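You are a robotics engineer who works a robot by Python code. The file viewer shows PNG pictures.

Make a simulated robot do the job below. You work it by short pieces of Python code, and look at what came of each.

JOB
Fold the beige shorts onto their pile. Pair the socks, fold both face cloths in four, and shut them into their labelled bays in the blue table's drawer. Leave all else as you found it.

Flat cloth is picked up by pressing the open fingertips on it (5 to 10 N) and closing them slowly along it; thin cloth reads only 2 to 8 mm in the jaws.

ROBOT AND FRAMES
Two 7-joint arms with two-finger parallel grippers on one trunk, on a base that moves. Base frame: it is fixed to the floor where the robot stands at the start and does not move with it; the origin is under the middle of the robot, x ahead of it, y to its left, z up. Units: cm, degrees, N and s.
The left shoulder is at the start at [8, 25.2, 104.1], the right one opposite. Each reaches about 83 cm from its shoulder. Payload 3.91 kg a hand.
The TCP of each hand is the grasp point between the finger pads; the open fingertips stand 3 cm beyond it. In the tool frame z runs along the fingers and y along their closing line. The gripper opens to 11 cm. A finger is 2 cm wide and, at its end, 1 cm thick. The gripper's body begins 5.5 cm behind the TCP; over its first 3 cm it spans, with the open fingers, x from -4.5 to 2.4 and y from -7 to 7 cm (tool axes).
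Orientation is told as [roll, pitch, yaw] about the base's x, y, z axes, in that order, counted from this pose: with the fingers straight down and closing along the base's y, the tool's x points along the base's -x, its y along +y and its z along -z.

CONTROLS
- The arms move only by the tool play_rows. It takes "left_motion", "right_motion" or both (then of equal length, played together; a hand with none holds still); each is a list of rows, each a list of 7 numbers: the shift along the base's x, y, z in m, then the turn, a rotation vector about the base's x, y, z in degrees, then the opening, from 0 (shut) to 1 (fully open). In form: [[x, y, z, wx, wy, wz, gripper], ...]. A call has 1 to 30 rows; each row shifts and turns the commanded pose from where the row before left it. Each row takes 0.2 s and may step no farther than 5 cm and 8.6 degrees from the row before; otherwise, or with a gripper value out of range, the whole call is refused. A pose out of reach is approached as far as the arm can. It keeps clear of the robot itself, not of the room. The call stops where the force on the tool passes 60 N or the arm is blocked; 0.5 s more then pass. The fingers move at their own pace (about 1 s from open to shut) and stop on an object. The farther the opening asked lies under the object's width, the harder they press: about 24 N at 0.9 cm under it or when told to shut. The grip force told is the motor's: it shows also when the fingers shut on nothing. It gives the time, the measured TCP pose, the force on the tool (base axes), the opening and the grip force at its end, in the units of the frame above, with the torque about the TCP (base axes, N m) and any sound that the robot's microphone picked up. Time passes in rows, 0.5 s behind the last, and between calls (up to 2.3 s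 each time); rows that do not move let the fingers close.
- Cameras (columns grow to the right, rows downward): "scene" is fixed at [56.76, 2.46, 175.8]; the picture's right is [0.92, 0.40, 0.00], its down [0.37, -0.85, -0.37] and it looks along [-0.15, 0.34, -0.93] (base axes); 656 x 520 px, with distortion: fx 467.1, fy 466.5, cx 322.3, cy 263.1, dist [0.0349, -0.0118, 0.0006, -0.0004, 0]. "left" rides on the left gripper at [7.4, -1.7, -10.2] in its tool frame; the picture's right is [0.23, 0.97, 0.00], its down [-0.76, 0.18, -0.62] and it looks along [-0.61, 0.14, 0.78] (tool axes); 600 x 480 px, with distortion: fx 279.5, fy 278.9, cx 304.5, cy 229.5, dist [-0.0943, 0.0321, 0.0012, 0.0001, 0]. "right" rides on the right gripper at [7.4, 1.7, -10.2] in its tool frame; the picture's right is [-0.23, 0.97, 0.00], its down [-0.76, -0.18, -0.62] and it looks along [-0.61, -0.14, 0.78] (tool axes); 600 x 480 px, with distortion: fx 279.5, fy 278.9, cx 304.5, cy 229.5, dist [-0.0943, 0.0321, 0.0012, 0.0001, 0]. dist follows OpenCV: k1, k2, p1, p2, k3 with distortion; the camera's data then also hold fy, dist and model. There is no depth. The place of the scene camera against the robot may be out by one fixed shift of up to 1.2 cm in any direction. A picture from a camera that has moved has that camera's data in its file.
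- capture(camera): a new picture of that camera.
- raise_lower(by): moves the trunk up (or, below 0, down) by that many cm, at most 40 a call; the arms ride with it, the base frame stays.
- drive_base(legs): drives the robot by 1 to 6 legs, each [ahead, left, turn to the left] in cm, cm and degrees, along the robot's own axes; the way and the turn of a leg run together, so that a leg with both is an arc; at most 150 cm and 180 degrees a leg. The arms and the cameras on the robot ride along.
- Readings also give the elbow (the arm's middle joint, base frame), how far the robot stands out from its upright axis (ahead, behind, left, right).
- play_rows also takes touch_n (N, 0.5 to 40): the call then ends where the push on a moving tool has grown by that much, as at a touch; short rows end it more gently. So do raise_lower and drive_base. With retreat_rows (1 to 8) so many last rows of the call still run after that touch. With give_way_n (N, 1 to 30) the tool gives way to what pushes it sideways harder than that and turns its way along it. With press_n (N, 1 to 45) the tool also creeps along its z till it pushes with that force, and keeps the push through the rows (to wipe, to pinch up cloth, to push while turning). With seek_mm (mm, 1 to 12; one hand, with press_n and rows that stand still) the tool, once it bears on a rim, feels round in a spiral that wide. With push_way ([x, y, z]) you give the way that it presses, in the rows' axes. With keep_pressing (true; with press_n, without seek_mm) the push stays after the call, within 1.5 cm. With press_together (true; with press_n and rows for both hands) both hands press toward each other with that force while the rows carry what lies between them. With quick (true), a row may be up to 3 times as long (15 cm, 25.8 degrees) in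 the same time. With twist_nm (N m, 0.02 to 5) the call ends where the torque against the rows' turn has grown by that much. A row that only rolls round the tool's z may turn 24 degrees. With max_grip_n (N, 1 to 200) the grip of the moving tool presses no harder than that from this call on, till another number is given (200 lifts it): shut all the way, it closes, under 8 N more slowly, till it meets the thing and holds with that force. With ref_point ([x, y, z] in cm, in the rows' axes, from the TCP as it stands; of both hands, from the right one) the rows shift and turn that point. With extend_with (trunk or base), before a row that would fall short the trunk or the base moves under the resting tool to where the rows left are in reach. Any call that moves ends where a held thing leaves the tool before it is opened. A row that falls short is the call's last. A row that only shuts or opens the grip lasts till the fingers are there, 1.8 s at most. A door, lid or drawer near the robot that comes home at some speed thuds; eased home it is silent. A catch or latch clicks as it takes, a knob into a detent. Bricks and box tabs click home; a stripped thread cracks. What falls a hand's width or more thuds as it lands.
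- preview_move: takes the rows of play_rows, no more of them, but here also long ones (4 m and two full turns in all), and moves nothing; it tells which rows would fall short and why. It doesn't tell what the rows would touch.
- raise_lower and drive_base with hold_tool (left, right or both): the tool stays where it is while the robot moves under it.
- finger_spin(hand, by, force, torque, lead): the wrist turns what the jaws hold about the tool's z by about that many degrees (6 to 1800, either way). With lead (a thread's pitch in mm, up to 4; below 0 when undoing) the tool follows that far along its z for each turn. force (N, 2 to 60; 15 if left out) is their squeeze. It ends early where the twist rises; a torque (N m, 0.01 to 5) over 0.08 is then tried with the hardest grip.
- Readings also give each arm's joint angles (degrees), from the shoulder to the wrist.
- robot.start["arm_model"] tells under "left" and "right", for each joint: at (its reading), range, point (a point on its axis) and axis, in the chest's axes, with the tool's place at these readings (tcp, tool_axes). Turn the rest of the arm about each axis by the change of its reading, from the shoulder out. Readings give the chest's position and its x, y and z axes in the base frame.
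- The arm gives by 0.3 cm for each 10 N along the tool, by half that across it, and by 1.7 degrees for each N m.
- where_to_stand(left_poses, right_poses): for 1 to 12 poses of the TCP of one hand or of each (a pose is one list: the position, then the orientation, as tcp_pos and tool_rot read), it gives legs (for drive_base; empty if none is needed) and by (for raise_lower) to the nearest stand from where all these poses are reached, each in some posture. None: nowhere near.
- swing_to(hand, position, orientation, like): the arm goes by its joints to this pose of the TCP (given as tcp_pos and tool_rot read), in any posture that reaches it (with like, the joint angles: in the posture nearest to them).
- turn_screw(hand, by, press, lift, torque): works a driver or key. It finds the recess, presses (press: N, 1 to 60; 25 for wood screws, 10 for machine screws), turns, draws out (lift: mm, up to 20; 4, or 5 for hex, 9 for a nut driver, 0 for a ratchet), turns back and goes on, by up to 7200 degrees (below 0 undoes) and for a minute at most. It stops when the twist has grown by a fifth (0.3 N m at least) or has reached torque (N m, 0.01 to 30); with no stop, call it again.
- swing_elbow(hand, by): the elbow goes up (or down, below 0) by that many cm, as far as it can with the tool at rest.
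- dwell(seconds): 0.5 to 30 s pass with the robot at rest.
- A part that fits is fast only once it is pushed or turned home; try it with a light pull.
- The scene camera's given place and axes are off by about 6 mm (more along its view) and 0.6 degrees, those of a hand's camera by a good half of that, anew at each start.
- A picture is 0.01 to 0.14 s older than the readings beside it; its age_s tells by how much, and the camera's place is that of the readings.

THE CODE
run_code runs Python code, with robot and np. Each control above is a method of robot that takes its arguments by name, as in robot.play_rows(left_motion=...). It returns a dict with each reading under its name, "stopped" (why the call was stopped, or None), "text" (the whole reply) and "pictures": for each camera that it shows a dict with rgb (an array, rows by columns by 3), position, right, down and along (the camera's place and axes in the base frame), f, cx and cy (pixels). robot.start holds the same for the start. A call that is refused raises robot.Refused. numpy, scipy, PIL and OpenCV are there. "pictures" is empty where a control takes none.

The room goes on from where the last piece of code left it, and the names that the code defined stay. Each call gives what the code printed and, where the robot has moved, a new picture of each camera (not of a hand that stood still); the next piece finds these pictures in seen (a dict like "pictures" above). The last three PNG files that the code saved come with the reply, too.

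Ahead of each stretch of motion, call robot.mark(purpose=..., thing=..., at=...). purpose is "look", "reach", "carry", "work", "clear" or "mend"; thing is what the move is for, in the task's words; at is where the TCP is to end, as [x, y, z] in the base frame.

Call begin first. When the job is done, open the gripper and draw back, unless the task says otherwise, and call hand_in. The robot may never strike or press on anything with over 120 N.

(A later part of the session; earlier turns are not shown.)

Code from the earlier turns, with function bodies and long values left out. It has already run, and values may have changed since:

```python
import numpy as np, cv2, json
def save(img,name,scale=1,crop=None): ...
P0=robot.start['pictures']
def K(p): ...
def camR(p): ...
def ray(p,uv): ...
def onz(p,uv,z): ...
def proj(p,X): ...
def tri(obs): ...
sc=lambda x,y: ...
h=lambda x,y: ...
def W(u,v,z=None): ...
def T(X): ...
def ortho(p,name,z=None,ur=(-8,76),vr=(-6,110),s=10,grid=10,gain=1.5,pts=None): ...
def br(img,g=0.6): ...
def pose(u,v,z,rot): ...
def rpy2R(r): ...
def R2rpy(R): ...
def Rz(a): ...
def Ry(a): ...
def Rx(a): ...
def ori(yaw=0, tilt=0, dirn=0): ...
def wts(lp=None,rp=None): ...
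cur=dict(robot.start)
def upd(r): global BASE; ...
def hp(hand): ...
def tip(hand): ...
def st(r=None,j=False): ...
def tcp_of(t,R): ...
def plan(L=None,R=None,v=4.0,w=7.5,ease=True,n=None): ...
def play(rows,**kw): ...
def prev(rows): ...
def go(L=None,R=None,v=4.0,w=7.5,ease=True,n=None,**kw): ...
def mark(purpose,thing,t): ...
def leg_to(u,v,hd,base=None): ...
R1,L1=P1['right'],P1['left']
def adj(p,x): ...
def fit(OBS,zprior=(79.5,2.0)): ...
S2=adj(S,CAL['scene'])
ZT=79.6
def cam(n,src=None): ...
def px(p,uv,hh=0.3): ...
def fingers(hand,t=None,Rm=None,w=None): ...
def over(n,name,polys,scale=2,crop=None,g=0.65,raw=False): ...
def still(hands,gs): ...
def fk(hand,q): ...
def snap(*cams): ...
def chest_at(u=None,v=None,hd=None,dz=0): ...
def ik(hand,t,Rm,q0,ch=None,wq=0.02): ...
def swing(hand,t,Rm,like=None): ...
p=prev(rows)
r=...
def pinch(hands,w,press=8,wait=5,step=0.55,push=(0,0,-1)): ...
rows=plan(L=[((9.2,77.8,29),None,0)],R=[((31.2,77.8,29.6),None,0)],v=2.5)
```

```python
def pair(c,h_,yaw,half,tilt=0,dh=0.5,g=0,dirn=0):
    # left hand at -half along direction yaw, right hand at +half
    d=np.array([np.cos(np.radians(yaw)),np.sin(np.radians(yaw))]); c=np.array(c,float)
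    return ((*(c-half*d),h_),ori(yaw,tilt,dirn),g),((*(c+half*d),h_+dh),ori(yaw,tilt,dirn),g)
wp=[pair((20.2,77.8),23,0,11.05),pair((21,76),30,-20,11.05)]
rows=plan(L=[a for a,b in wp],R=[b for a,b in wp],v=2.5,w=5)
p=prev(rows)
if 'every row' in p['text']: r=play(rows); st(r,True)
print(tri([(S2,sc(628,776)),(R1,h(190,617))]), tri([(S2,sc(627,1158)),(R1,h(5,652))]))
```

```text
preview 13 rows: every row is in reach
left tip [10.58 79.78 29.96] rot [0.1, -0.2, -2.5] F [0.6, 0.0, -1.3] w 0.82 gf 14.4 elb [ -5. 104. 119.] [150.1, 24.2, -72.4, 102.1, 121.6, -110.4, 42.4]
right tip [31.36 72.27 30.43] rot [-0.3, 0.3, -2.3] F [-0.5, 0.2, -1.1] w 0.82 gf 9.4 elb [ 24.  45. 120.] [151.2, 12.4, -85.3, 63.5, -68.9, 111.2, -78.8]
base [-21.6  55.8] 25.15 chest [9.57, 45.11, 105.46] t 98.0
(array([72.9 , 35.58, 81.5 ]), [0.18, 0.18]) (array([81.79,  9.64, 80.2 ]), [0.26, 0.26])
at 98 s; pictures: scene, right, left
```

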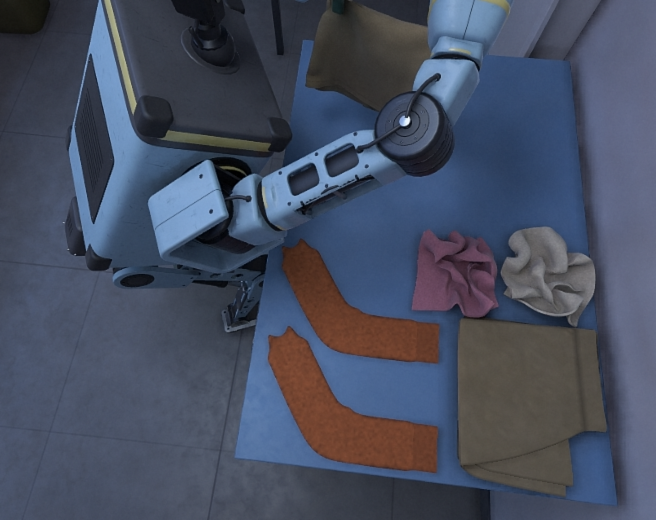

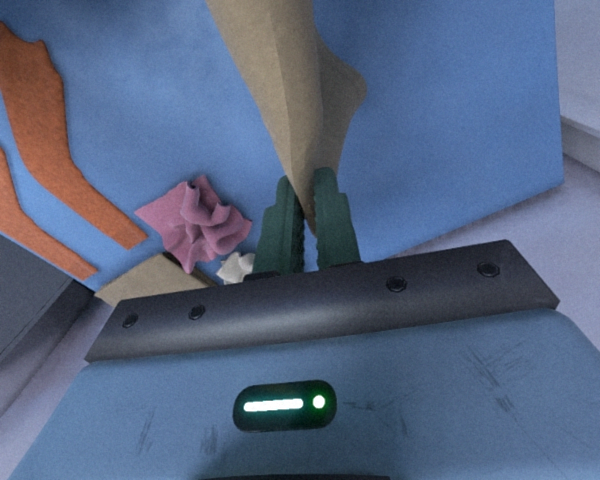

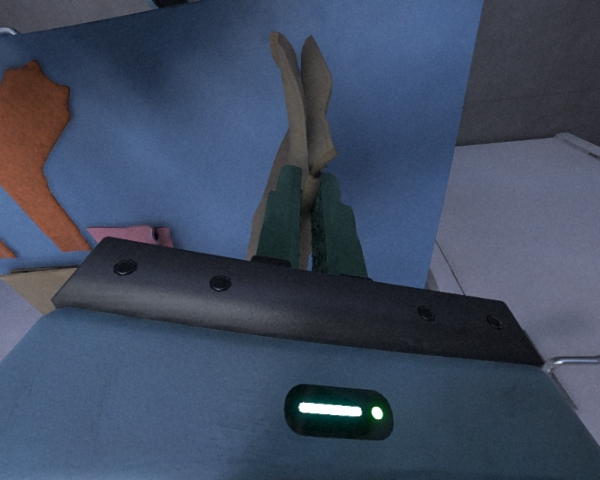

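```python
mark('carry','beige shorts',(43.5,4,4))
print(wts([((64,27,108),ori(-90,50))],[((64,5,108),ori(-90,50))]))
r=upd(robot.drive_base(legs=[leg_to(-12,31.5,-10)])); st(r,True)
```

```text
(array([-5.2, 38.6]), -4.8, 10.0, [[7.5, -22.5, 0.0], [0.0, 0.0, -30.0]])
left tip [28.35 32.64 29.96] rot [0.2, -0.1, -37.2] F [0.6, -0.3, -1.4] w 0.8 gf 14.2 elb [ 29.  61. 119.] [150.1, 24.2, -72.5, 101.9, 121.6, -110.5, 42.4]
right tip [41.05 14.57 30.42] rot [-0.3, 0.4, -37.0] F [-0.4, 0.0, -1.1] w 0.8 gf 9.2 elb [ 20.  -4. 120.] [151.1, 12.5, -85.3, 63.5, -68.8, 111.3, -78.9]
base [-12.3  31.3] -9.45 chest [27.73, 21.34, 105.43] t 100.8
at 101 s; pictures: scene, right, left
```

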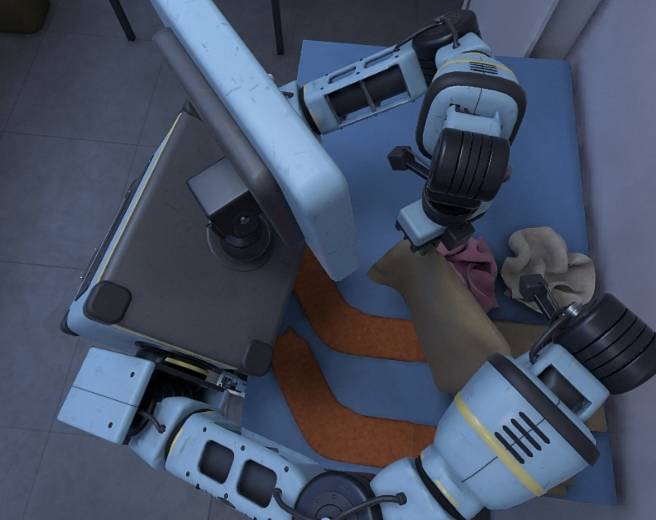

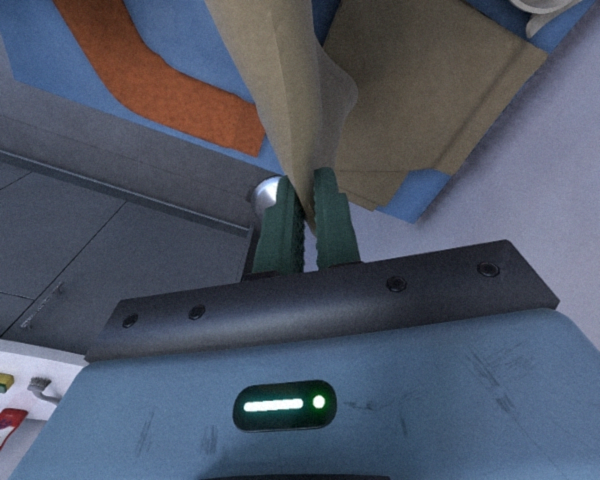

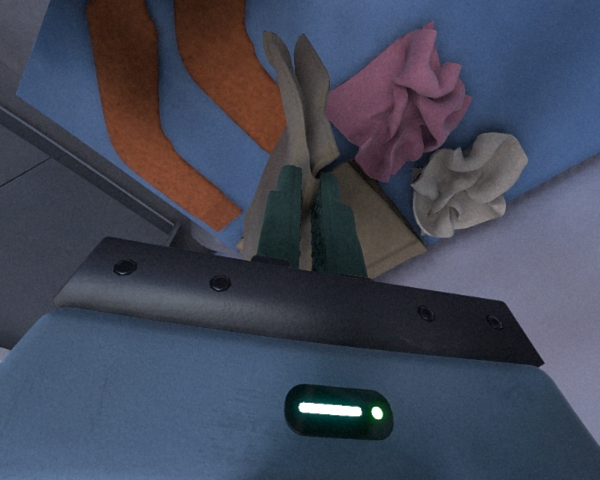

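```python
wp=[pair((50,17),30,-78,11.05,25),pair((66,14.3),27.3,-90,11.05,48)]
rows=plan(L=[a for a,b in wp],R=[b for a,b in wp],v=2.5,w=5)
p=prev(rows)
wp2=wp+[pair((62,14.3),19.8,-90,11.05,50),pair((54,14.3),12,-90,11.05,54),pair((48,14.3),6.8,-90,11.05,57),pair((45.8,14.3),4.8,-90,11.05,58)]
p2=prev(plan(L=[a for a,b in wp2],R=[b for a,b in wp2],v=2.5,w=5))
if 'every row' in p['text']: r=play(rows); st(r,True)
```

```text
preview 17 rows: every row is in reach
preview 30 rows: every row is in reach
left tip [66.08 25.45 27.31] rot [47.9, 0.0, -72.7] F [0.1, 0.0, -1.1] w 0.78 gf 13.7 elb [ 31.  49. 115.] [142.3, 4.5, -92.7, 51.4, 65.2, -74.4, -30.9]
right tip [65.98  3.29 27.85] rot [47.9, -0.3, -72.7] F [-1.2, 1.4, -2.0] w 0.8 gf 8.3 elb [ 22.  -6. 114.] [140.3, 16.2, -89.3, 49.5, -102.2, 61.3, -62.2]
base [-12.3  31.3] -9.45 chest [27.7, 21.45, 105.48] t 107.9
at 108 s; pictures: scene, right, left
```

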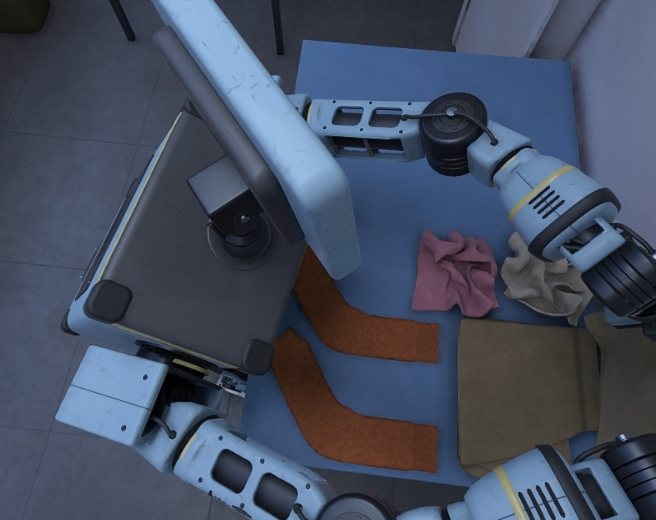

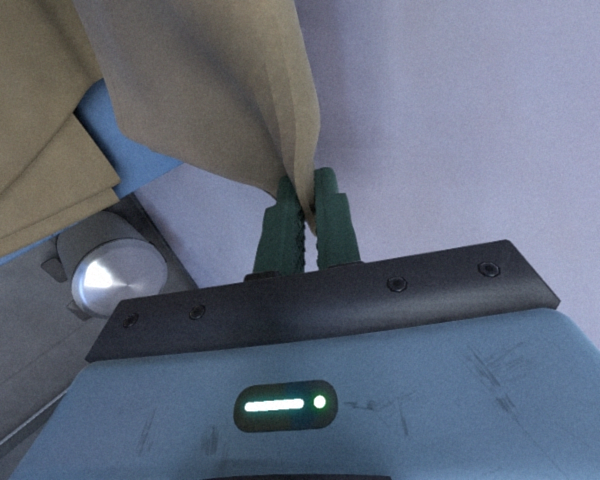

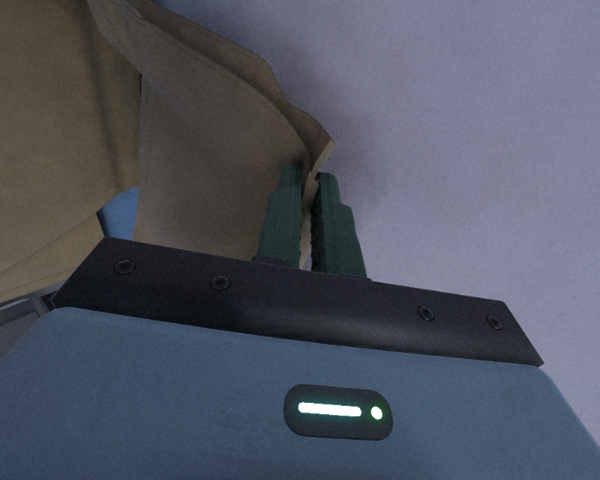

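```python
snap('left','right','scene')
save(br(seen['scene']['rgb'],0.5),'s1.png',6,(540,290,656,460))
save(br(seen['left']['rgb'],0.5),'l1.png',3.5,(40,0,380,280))
print(T(tri([(cam('scene'),(586,316)),(cam('left'),(92,5))])[0])-[0,0,ZT],tri([(cam('scene'),(586,316)),(cam('left'),(92,5))])[1])
print([T(onz(cam('right'),(125,137),ZT+z)).round(1) for z in (4,6,8)])
print([T(onz(cam('left'),(141,76),ZT+z)).round(1) for z in (4,6,8)],[T(onz(cam('left'),(135,235),ZT+z)).round(1) for z in (4,6,8)])
```

```text
[62.09150586 30.69292753 10.72      ] [0.13, 0.13]
[array([64.3,  5.3, 83.6]), array([63.9,  5.6, 85.6]), array([63.5,  6. , 87.6])]
[array([67.4, 24.8, 83.6]), array([66.6, 25.3, 85.6]), array([65.8, 25.9, 87.6])] [array([64.3,  5.3, 83.6]), array([63.7,  7.1, 85.6]), array([63.1,  8.9, 87.6])]
at 109 s; pictures: s1.png, l1.png
```

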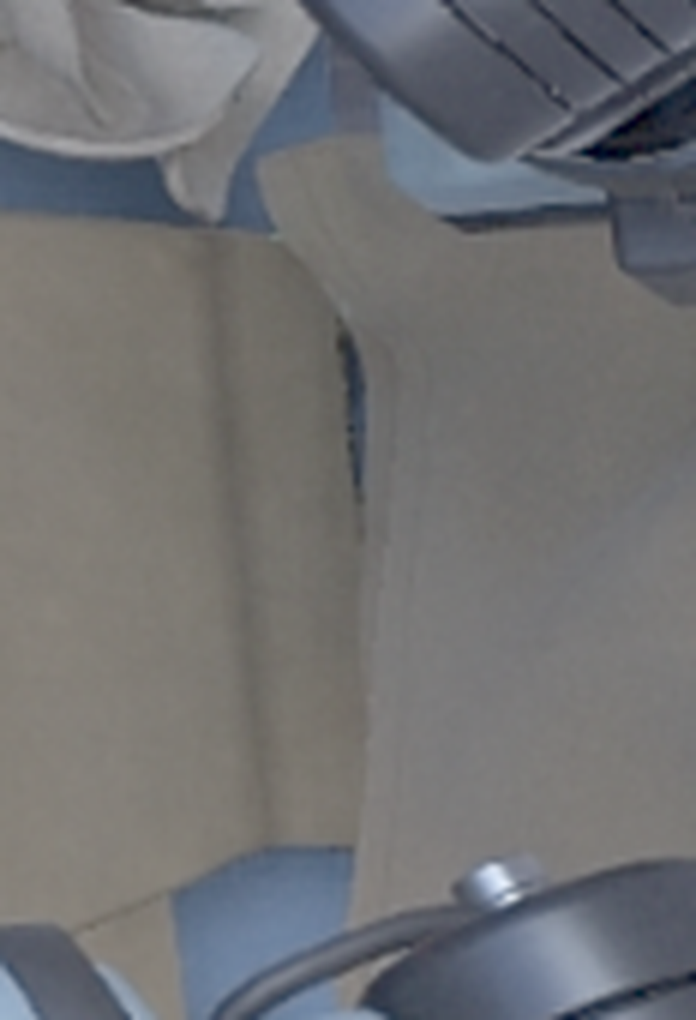

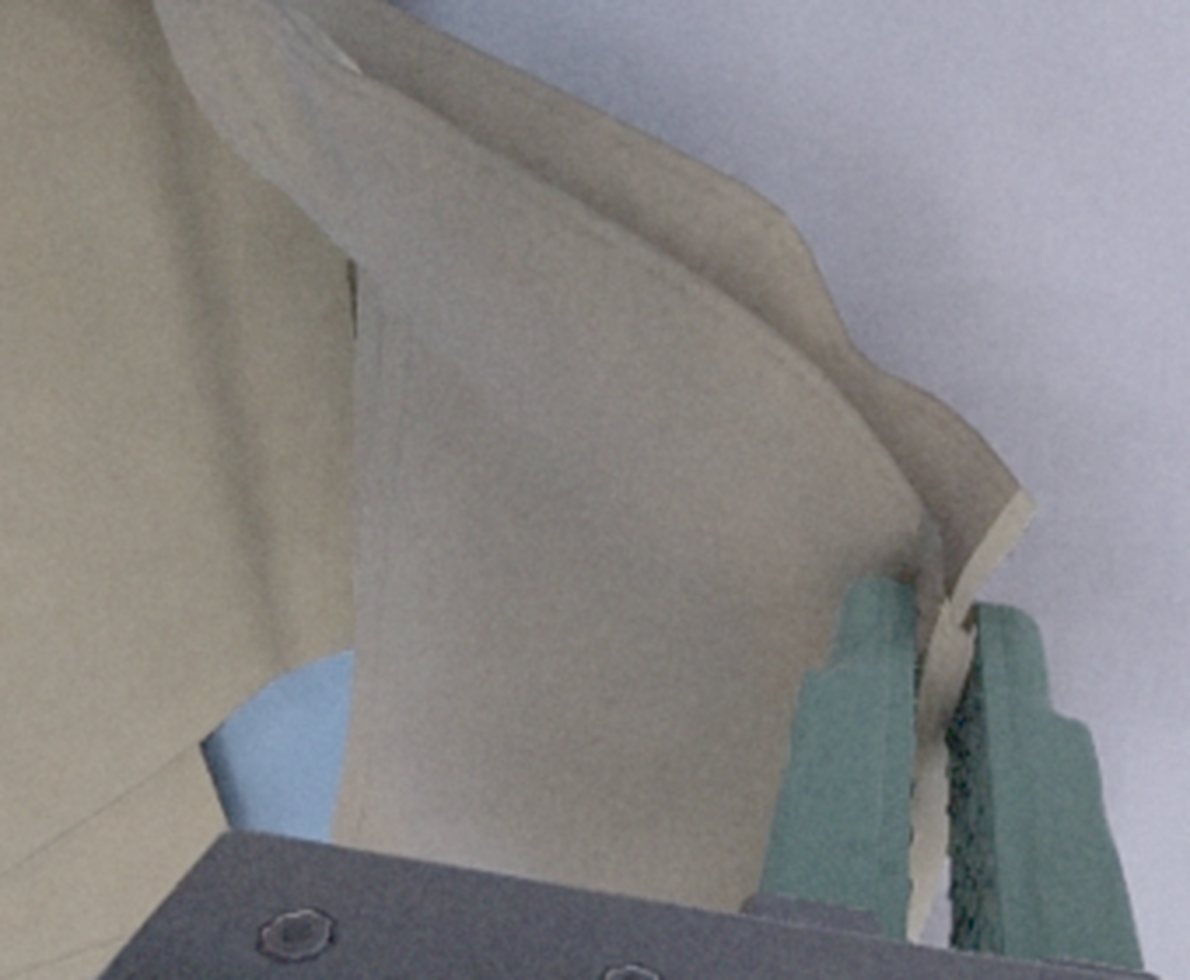

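```python
wp=[pair((66.0,14.0),24,-90,11.05,48),pair((63.8,14.0),21,-90,11.05,49),pair((55,14.0),12.5,-90,11.05,54),pair((48,14.0),6.8,-90,11.05,57),pair((45.3,14.0),4.8,-90,11.05,58)]
rows=plan(L=[a for a,b in wp],R=[b for a,b in wp],v=1.8,w=5)
p=prev(rows)
if 'every row' in p['text']: r=play(rows); st(r,True)
snap('scene'); ortho(cam('scene'),'o0.png',z=ZT+2.5,ur=(25,76),vr=(-6,45),s=18,grid=5,gain=2.0);
```

```text
preview 20 rows: every row is in reach
left tip [45.21 25.09  4.97] rot [57.9, -0.1, -72.5] F [-0.6, -0.3, 1.3] w 0.78 gf 13.3 elb [ 33.  54. 106.] [127.8, 12.2, -109.0, 112.2, 33.8, -95.6, 25.9]
right tip [45.29  3.09  5.49] rot [58.3, 0.4, -72.3] F [-1.1, 1.8, 2.4] w 0.82 gf 10.0 elb [ 10. -23. 103.] [120.1, 51.7, -101.1, 123.0, -158.5, 61.2, -5.3]
base [-12.3  31.3] -9.45 chest [27.66, 21.49, 105.54] t 113.2
at 113 s; pictures: scene, right, left, o0.png
```

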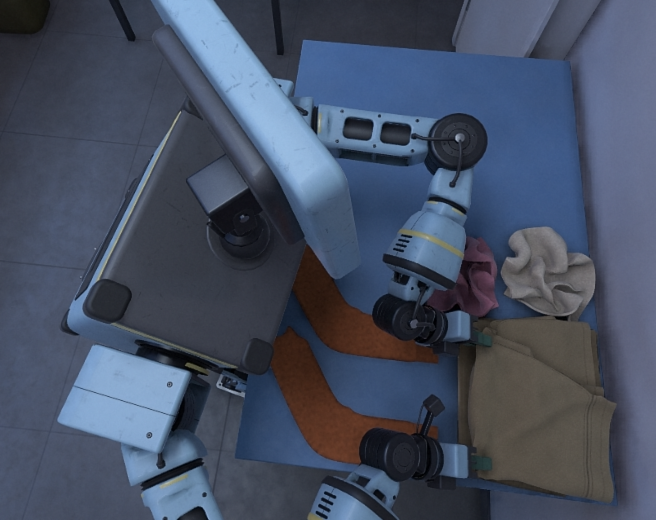

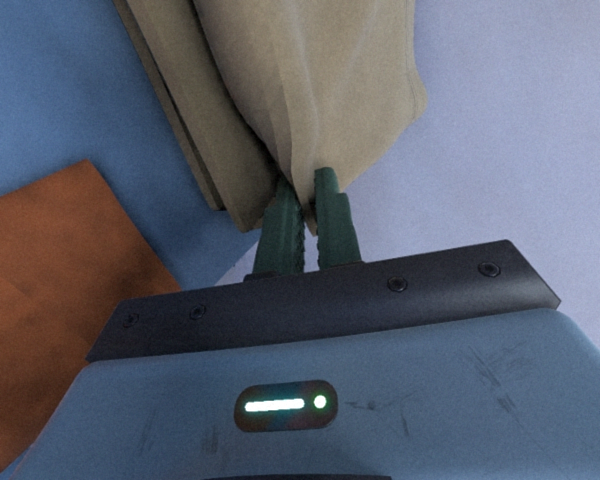

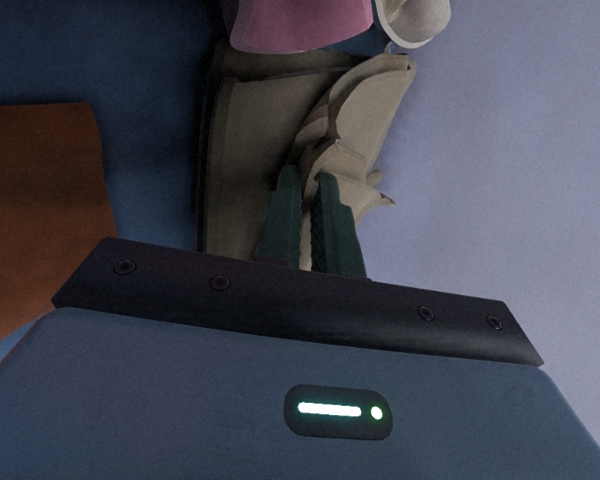

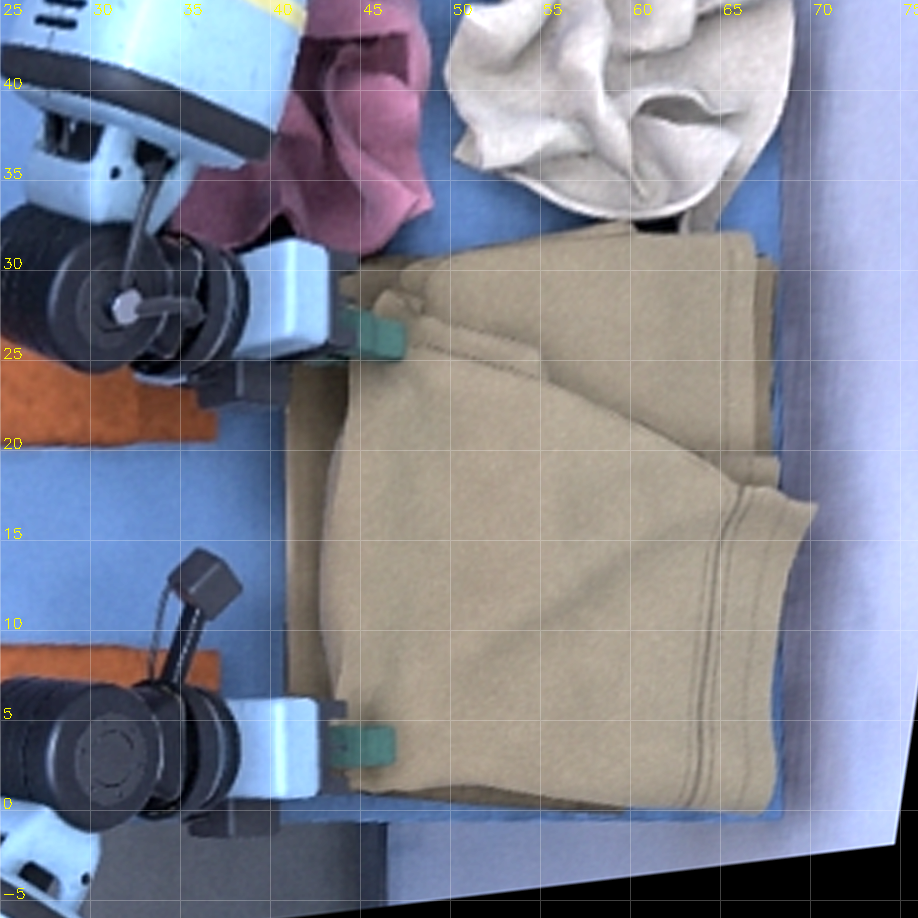

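```python
st()
wp=[pair((44.5,13.9),5.1,-90,11.05,58)]
go(L=[a for a,b in wp],R=[b for a,b in wp],v=0.6)
mark('clear','beige shorts',(34,3,12))
wp=[pair((45.0,13.9),5.9,-90,11.05,58,g=2.8)]
go(L=[a for a,b in wp],R=[b for a,b in wp],n=4,ease=False)
wp=[pair((40,13.9),6.6,-90,11.05,56,g=3.0),pair((35,13.9),12,-90,11.05,40,g=3.5)]
rows=plan(L=[a for a,b in wp],R=[b for a,b in wp],v=[1.5,3],w=6)
p=prev(rows)
if 'every row' in p['text']: r=play(rows); st(r,True)
snap('scene'); ortho(cam('scene'),'o0.png',z=ZT+3.5,ur=(25,76),vr=(-6,45),s=18,grid=5,gain=2.0);
```

```text
left tip [45.21 25.09  4.97] rot [57.9, -0.1, -72.5] F [-0.6, -0.3, 1.3] w 0.78 gf 13.3 elb [ 33.  54. 106.] 
right tip [45.29  3.09  5.49] rot [58.3, 0.4, -72.3] F [-1.1, 1.8, 2.4] w 0.82 gf 10.0 elb [ 10. -23. 103.] 
base [-12.3  31.3] -9.45 chest [27.66, 21.49, 105.54] t 113.2
left tip [44.58 24.92  5.01] rot [58.3, 0.0, -72.4] F [-0.2, 0.7, 0.7] w 0.78 gf 13.8 elb [ 33.  53. 106.] 
right tip [44.57  2.78  5.47] rot [57.9, -0.1, -72.3] F [-0.9, 2.1, -0.2] w 0.8 gf 9.0 elb [ 10. -23. 103.] 
base [-12.3  31.3] -9.45 chest [27.68, 21.49, 105.53] t 115.6
left tip [44.96 24.94  5.82] rot [58.0, -0.1, -72.5] F [-0.1, 0.5, 0.1] w 2.85 gf 0.3 elb [ 33.  53. 107.] 
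right tip [45.02  2.95  6.32] rot [57.9, -0.1, -72.6] F [-1.7, 1.3, -1.2] w 2.77 gf 0.5 elb [ 10. -23. 103.] 
base [-12.3  31.3] -9.45 chest [27.69, 21.47, 105.45] t 117.5
preview 8 rows: every row is in reach
left tip [35.   24.87 11.96] rot [39.8, 0.1, -72.7] F [0.1, 0.2, 0.1] w 3.45 gf 0.1 elb [ 32.  53. 112.] [137.5, 11.6, -94.4, 121.1, 66.0, -100.5, 26.8]
right tip [34.96  2.8  12.5 ] rot [40.2, -0.1, -72.6] F [-0.8, 1.4, -0.3] w 3.38 gf 0.1 elb [  6. -24. 109.] [137.6, 58.5, -96.1, 136.3, -118.7, 75.1, -16.7]
base [-12.3  31.3] -9.45 chest [27.71, 21.46, 105.52] t 119.6
at 120 s; pictures: scene, right, left, o0.png
```

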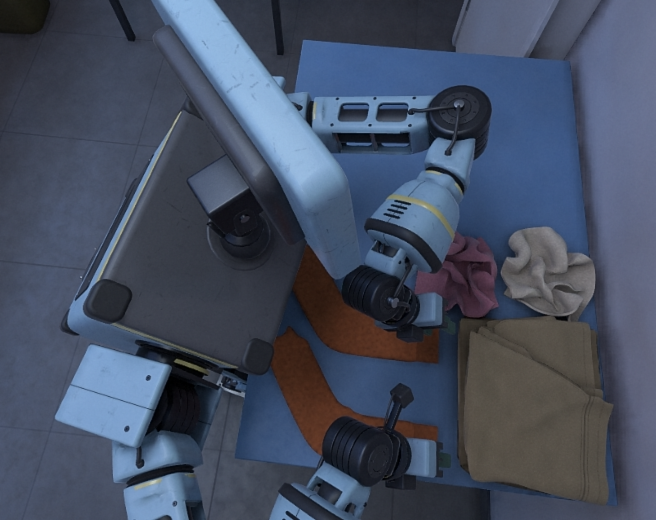

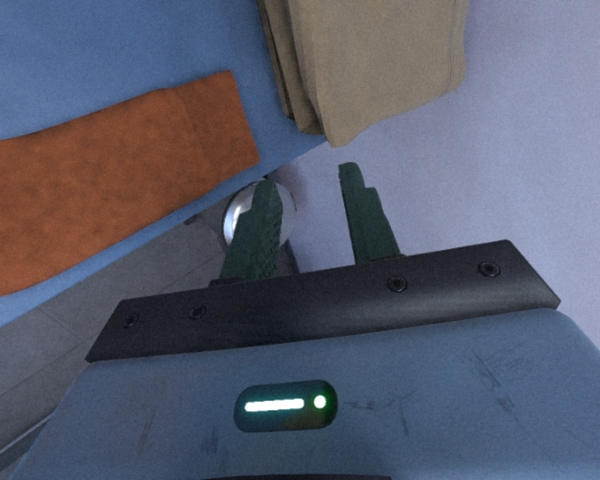

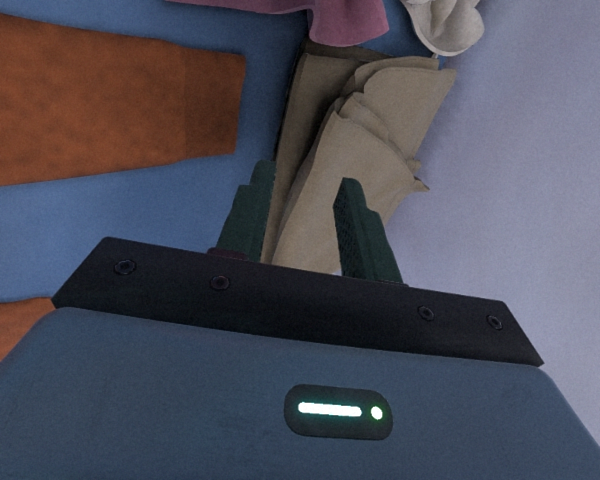

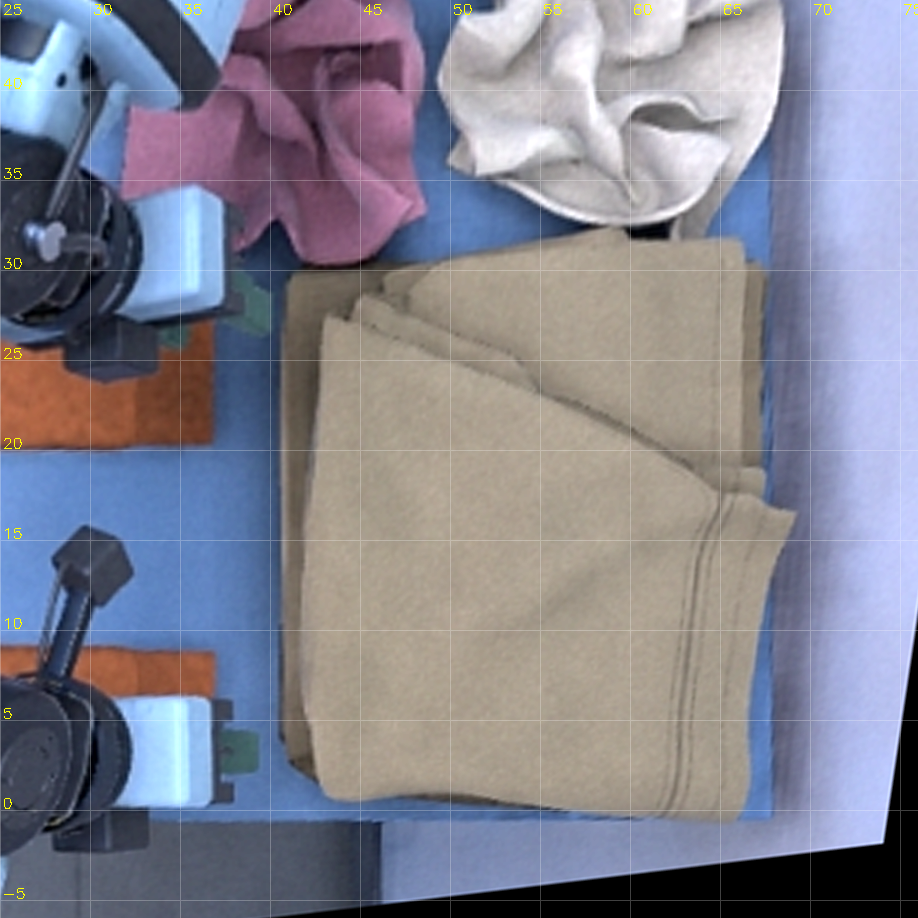

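```python
snap('left','right'); st()
save(br(seen['left']['rgb'],0.5),'l1.png',5,(270,0,500,220))
ortho(S2,'o0.png',z=ZT+0.4,ur=(-2,42),vr=(-3,48),s=20,grid=5,gain=1.6);
save(br(P0['right']['rgb'],0.6),'r1.png',4,(280,0,600,200))
```

```text
left tip [35.   24.87 11.96] rot [39.8, 0.1, -72.7] F [0.1, 0.2, 0.1] w 3.45 gf 0.1 elb [ 32.  53. 112.] 
right tip [34.96  2.8  12.5 ] rot [40.2, -0.1, -72.6] F [-0.8, 1.4, -0.3] w 3.38 gf 0.1 elb [  6. -24. 109.] 
base [-12.3  31.3] -9.45 chest [27.71, 21.46, 105.52] t 119.6
at 120 s; pictures: l1.png, o0.png, r1.png
```

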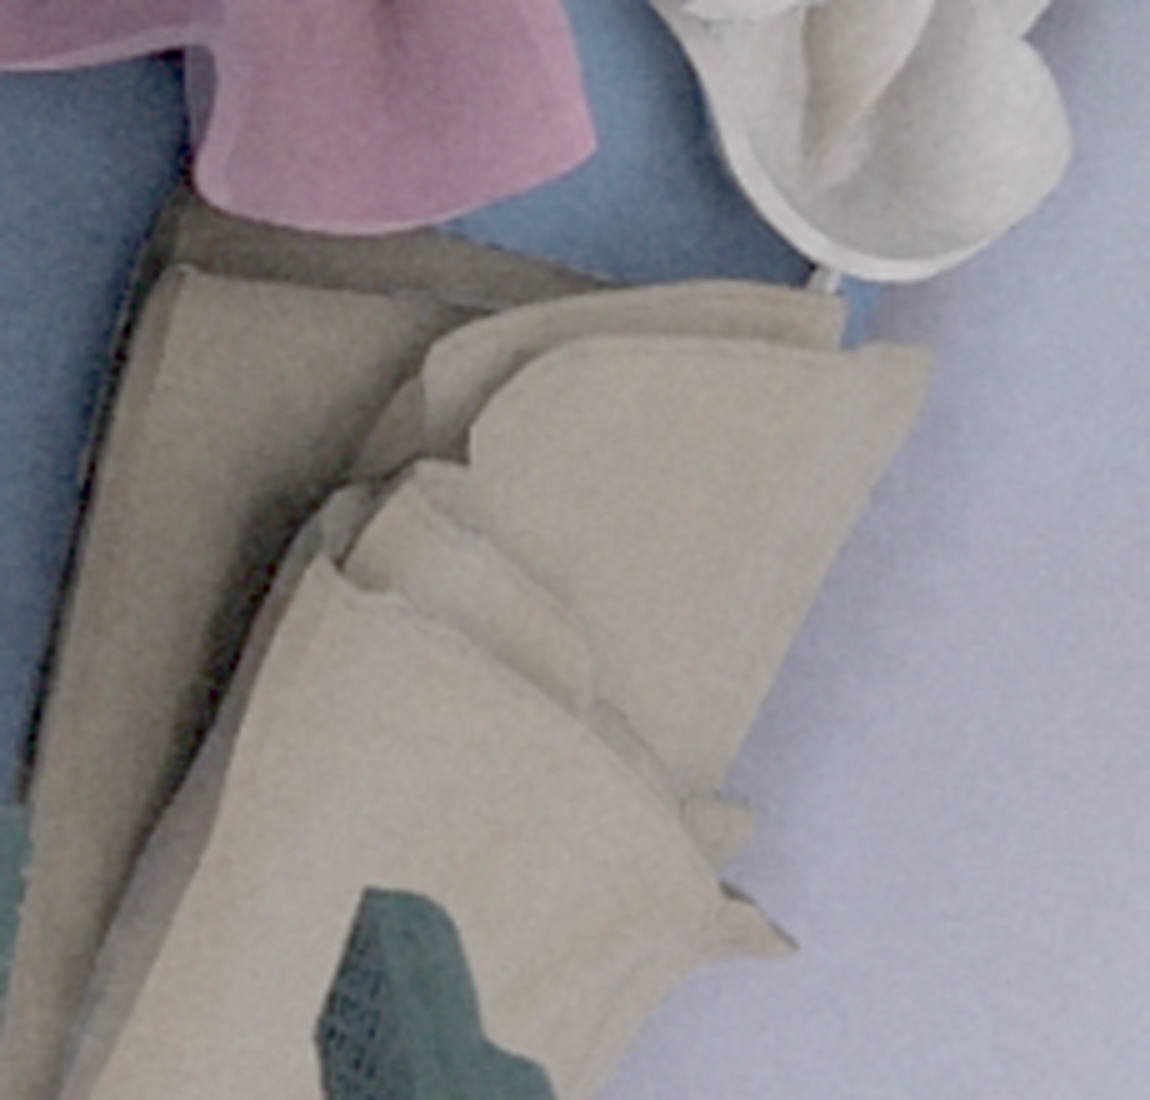

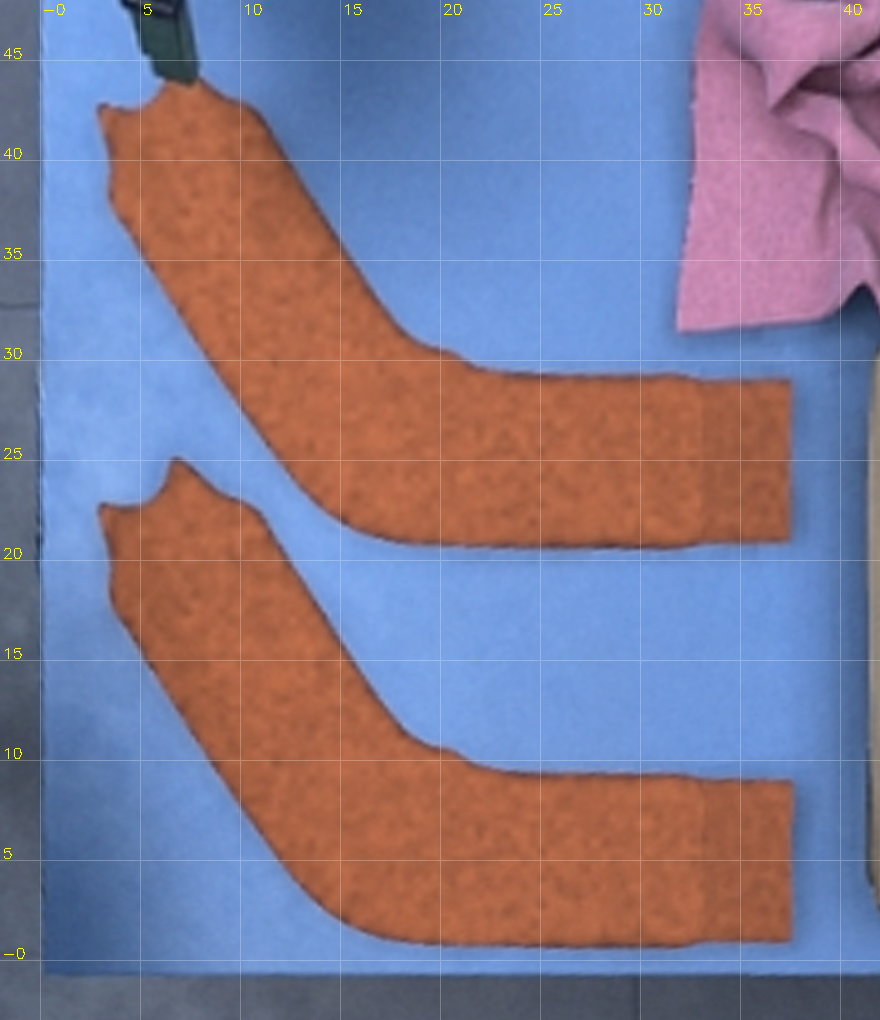

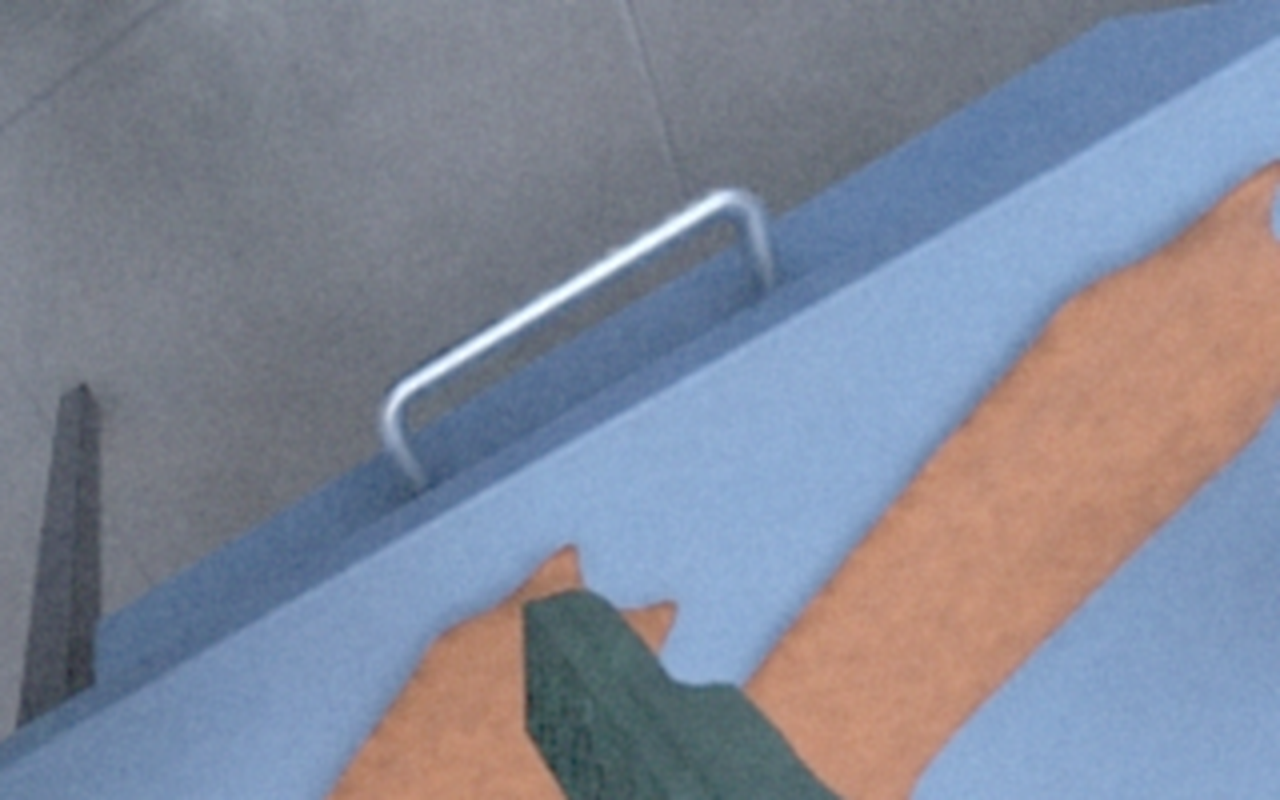

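```python
mark('reach','socks',(35.2,5,0.8))
r=upd(robot.drive_base(legs=[leg_to(-35,22,0)])); st(r)
rows=plan(L=[((7.3,19.6,4),ori(-56,0),4.0)],R=[((35.3,5,4.5),ori(0,20),4.0)],v=3.5)
p=prev(rows)
if 'every row' in p['text']: r=play(rows); st(r,True)
snap('left','right'); P2=dict(seen)
over('left','l1.png',[fingers('left'),fingers('left',(7.3,19.6,0.4))],2,(0,0,600,320))
over('right','r1.png',[fingers('right'),fingers('right',(35.3,5,1.2))],2,(0,0,600,320))
```

```text
left tip [12.49 23.4  11.99] rot [40.0, 0.1, -63.3] F [-0.3, 0.2, 0.2] w 3.45 gf 0.1 elb [  5.  51. 112.] 
right tip [16.05  1.63 12.54] rot [40.0, -0.1, -63.2] F [-0.9, 1.2, -0.8] w 3.38 gf 0.1 elb [ -8. -30. 109.] 
base [-34.9  22.1] -0.35 chest [8.37, 6.75, 105.53] t 121.7
preview 13 rows: every row is in reach
left tip [ 7.34 19.84  4.05] rot [0.2, 0.1, -38.6] F [0.1, 0.2, 0.3] w 4.05 gf 0.0 elb [  6.  51. 103.] [120.5, 10.8, -85.0, 104.6, 88.4, -95.2, 37.7]
right tip [35.3   5.11  4.49] rot [0.1, -19.8, 17.4] F [-0.6, 1.1, -0.5] w 3.98 gf 0.1 elb [  4. -14. 108.] [131.3, 24.7, -103.4, 71.3, -94.6, 69.2, -131.4]
base [-34.9  22.1] -0.35 chest [8.36, 6.78, 105.51] t 125.3
at 125 s; pictures: scene, right, left, l1.png, r1.png
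```

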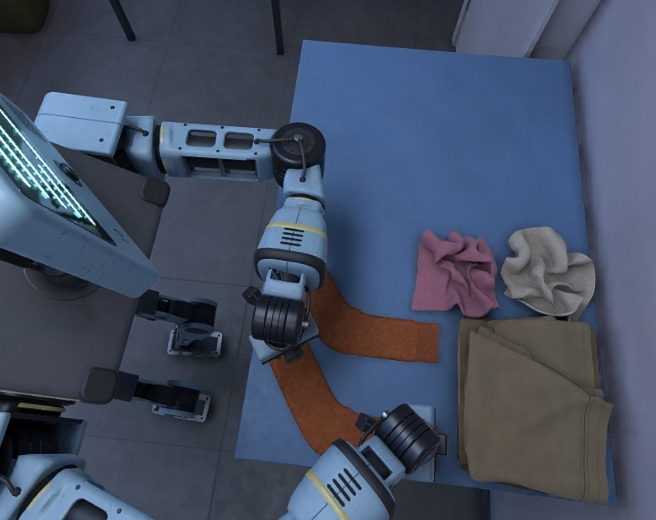

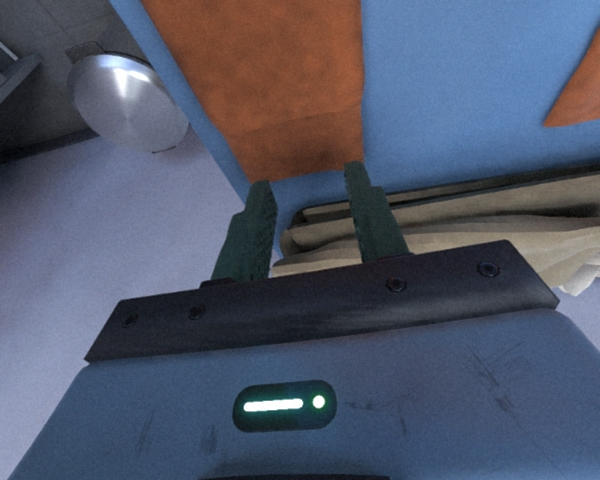

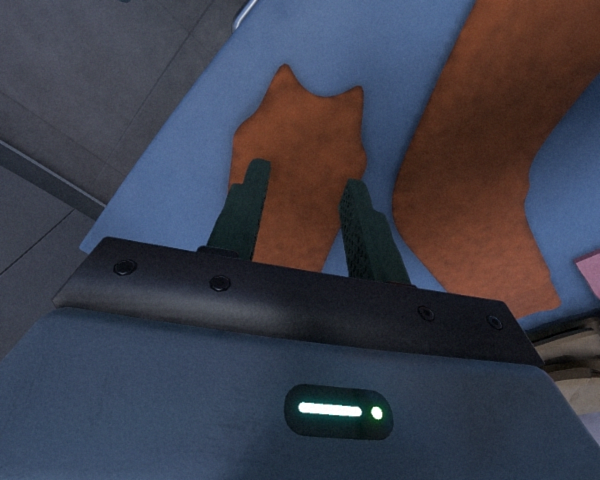

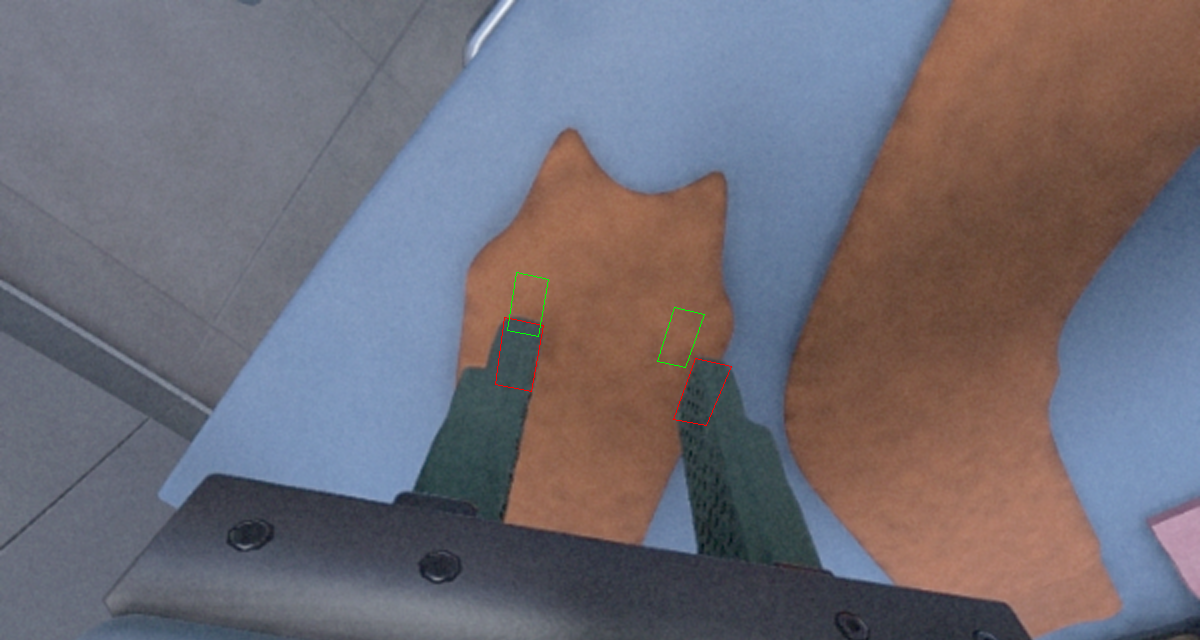

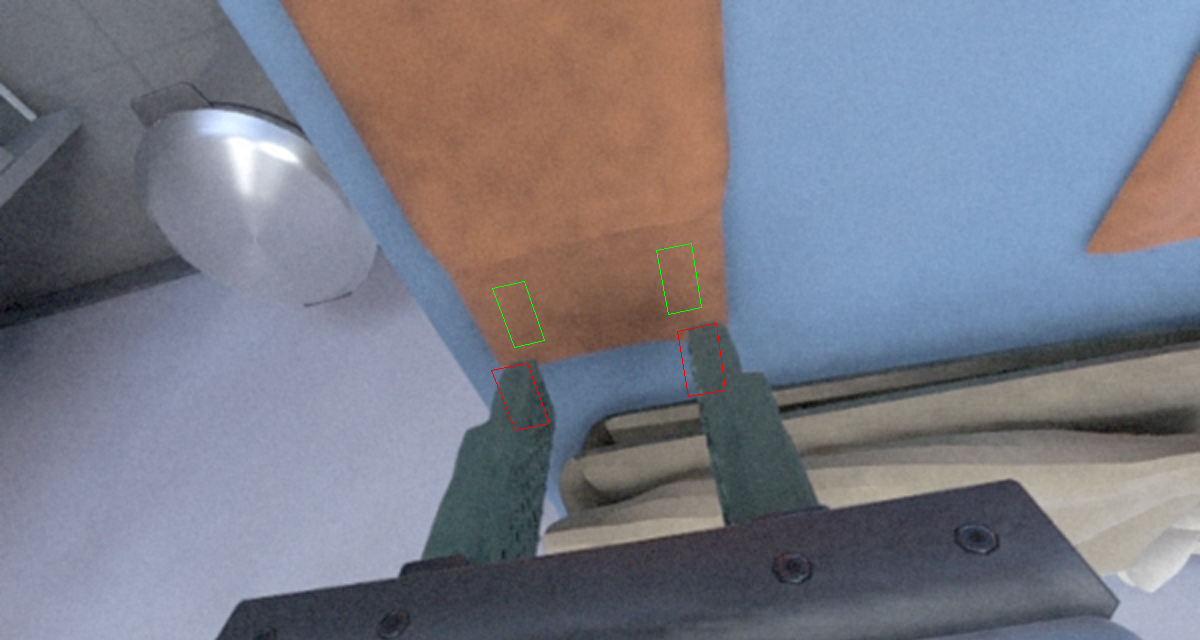

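```python
go(L=[((6.7,20.5,0.8),None)],R=[((35.5,5.0,1.6),None)],v=1.6)
pinch(['left','right'],4.0,press=7,wait=4,step=0.7)
mark('carry','socks',(35.5,25,1.5))
go(L=[((7.0,21.2,4.0),None,0)],R=[((35.3,6,4.6),None,0)],v=1.6)
```

```text
left tip [ 6.69 20.45  0.72] rot [0.2, 0.1, -38.6] F [0.1, 0.0, 0.2] w 3.95 gf 0.0 elb [  6.  51. 101.] 
right tip [35.55  5.01  1.63] rot [0.1, -19.8, 17.4] F [-0.6, 1.0, -0.1] w 3.98 gf 0.0 elb [  4. -14. 107.] 
base [-34.9  22.1] -0.35 chest [8.36, 6.76, 105.54] t 127.0
pressed [('left', array([ 6.68, 20.45,  0.37]), [0.4, 1.6, 7.8]), ('right', array([35.56,  5.  ,  1.26]), [-0.3, -0.2, 7.6])]
left tip [ 6.62 20.42  0.38] rot [0.1, -0.4, -38.7] F [0.8, 0.5, 5.7] w 0.35 gf 23.9 elb [  6.  51. 101.] 
right tip [35.6   5.04  1.26] rot [0.0, -20.2, 17.4] F [-0.6, 1.2, 7.6] w 0.35 gf 20.5 elb [  4. -14. 106.] 
base [-34.9  22.1] -0.35 chest [8.26, 6.74, 105.54] t 133.3
left tip [ 7.07 21.23  3.67] rot [0.0, -0.3, -38.7] F [0.2, 0.1, -0.1] w 0.35 gf 23.7 elb [  6.  52. 103.] 
right tip [35.26  5.93  4.17] rot [0.0, -19.9, 17.5] F [-0.7, 0.6, -0.5] w 0.33 gf 20.6 elb [  4. -14. 108.] 
base [-34.9  22.1] -0.35 chest [8.33, 6.76, 105.51] t 134.6
at 135 s; pictures: scene, right, left
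```

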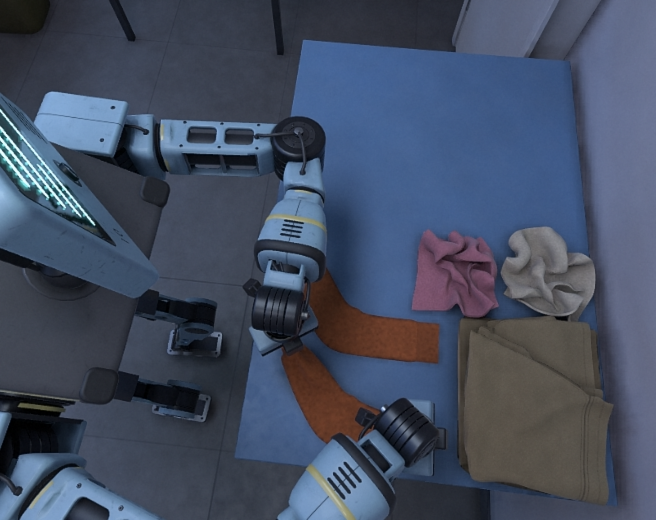

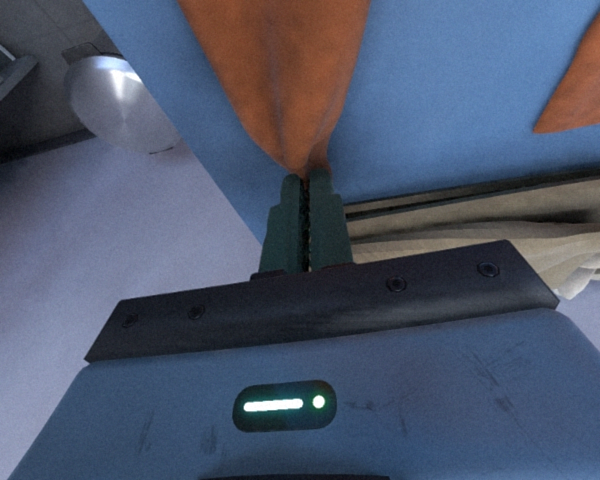

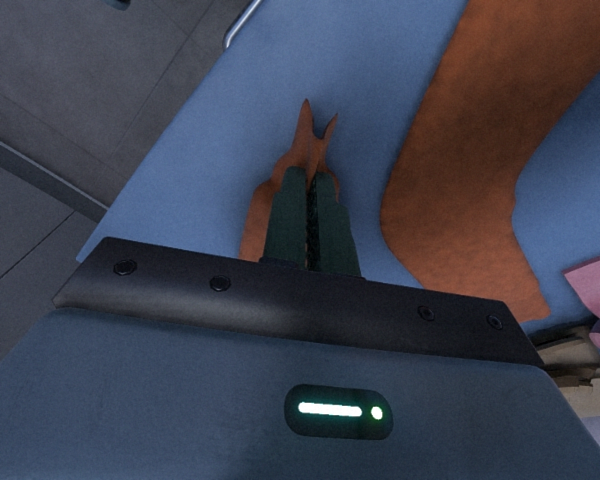

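```python
a0=np.array([6.7,20.45]); b0=np.array([35.55,5.0])
ds=[(-0.8,4,8.0),(-2.6,14.5,8.0),(-0.9,18.3,3.8),(0,20.0,1.3)]
rows=plan(L=[((*(a0+d[:2]),d[2]),ori(-56,0),0) for d in ds],R=[((*(b0+d[:2]),d[2]+0.9),ori(0,t),0) for d,t in zip(ds,(20,24,24,24))],v=[2,2.5,1.6,1.2])
p=prev(rows)
if 'every row' in p['text']: r=play(rows); st(r,True)
snap('scene'); ortho(cam('scene'),'o0.png',z=ZT+0.6,ur=(-2,42),vr=(-3,48),s=18,grid=5,gain=1.8);
```

```text
preview 15 rows: every row is in reach
left tip [ 6.67 40.5   1.32] rot [0.0, 0.2, -38.2] F [0.0, -0.2, 0.1] w 0.35 gf 24.3 elb [ -2.  70. 101.] [115.5, 47.7, -83.7, 126.2, 86.0, -93.7, 22.5]
right tip [35.54 25.09  2.17] rot [0.0, -24.2, 17.2] F [-0.9, 1.0, -0.2] w 0.33 gf 20.0 elb [  6.   2. 105.] [126.4, -4.7, -102.6, 49.7, -100.0, 68.6, -121.2]
base [-34.9  22.1] -0.35 chest [8.35, 6.77, 105.43] t 138.2
at 138 s; pictures: scene, right, left, o0.png
```

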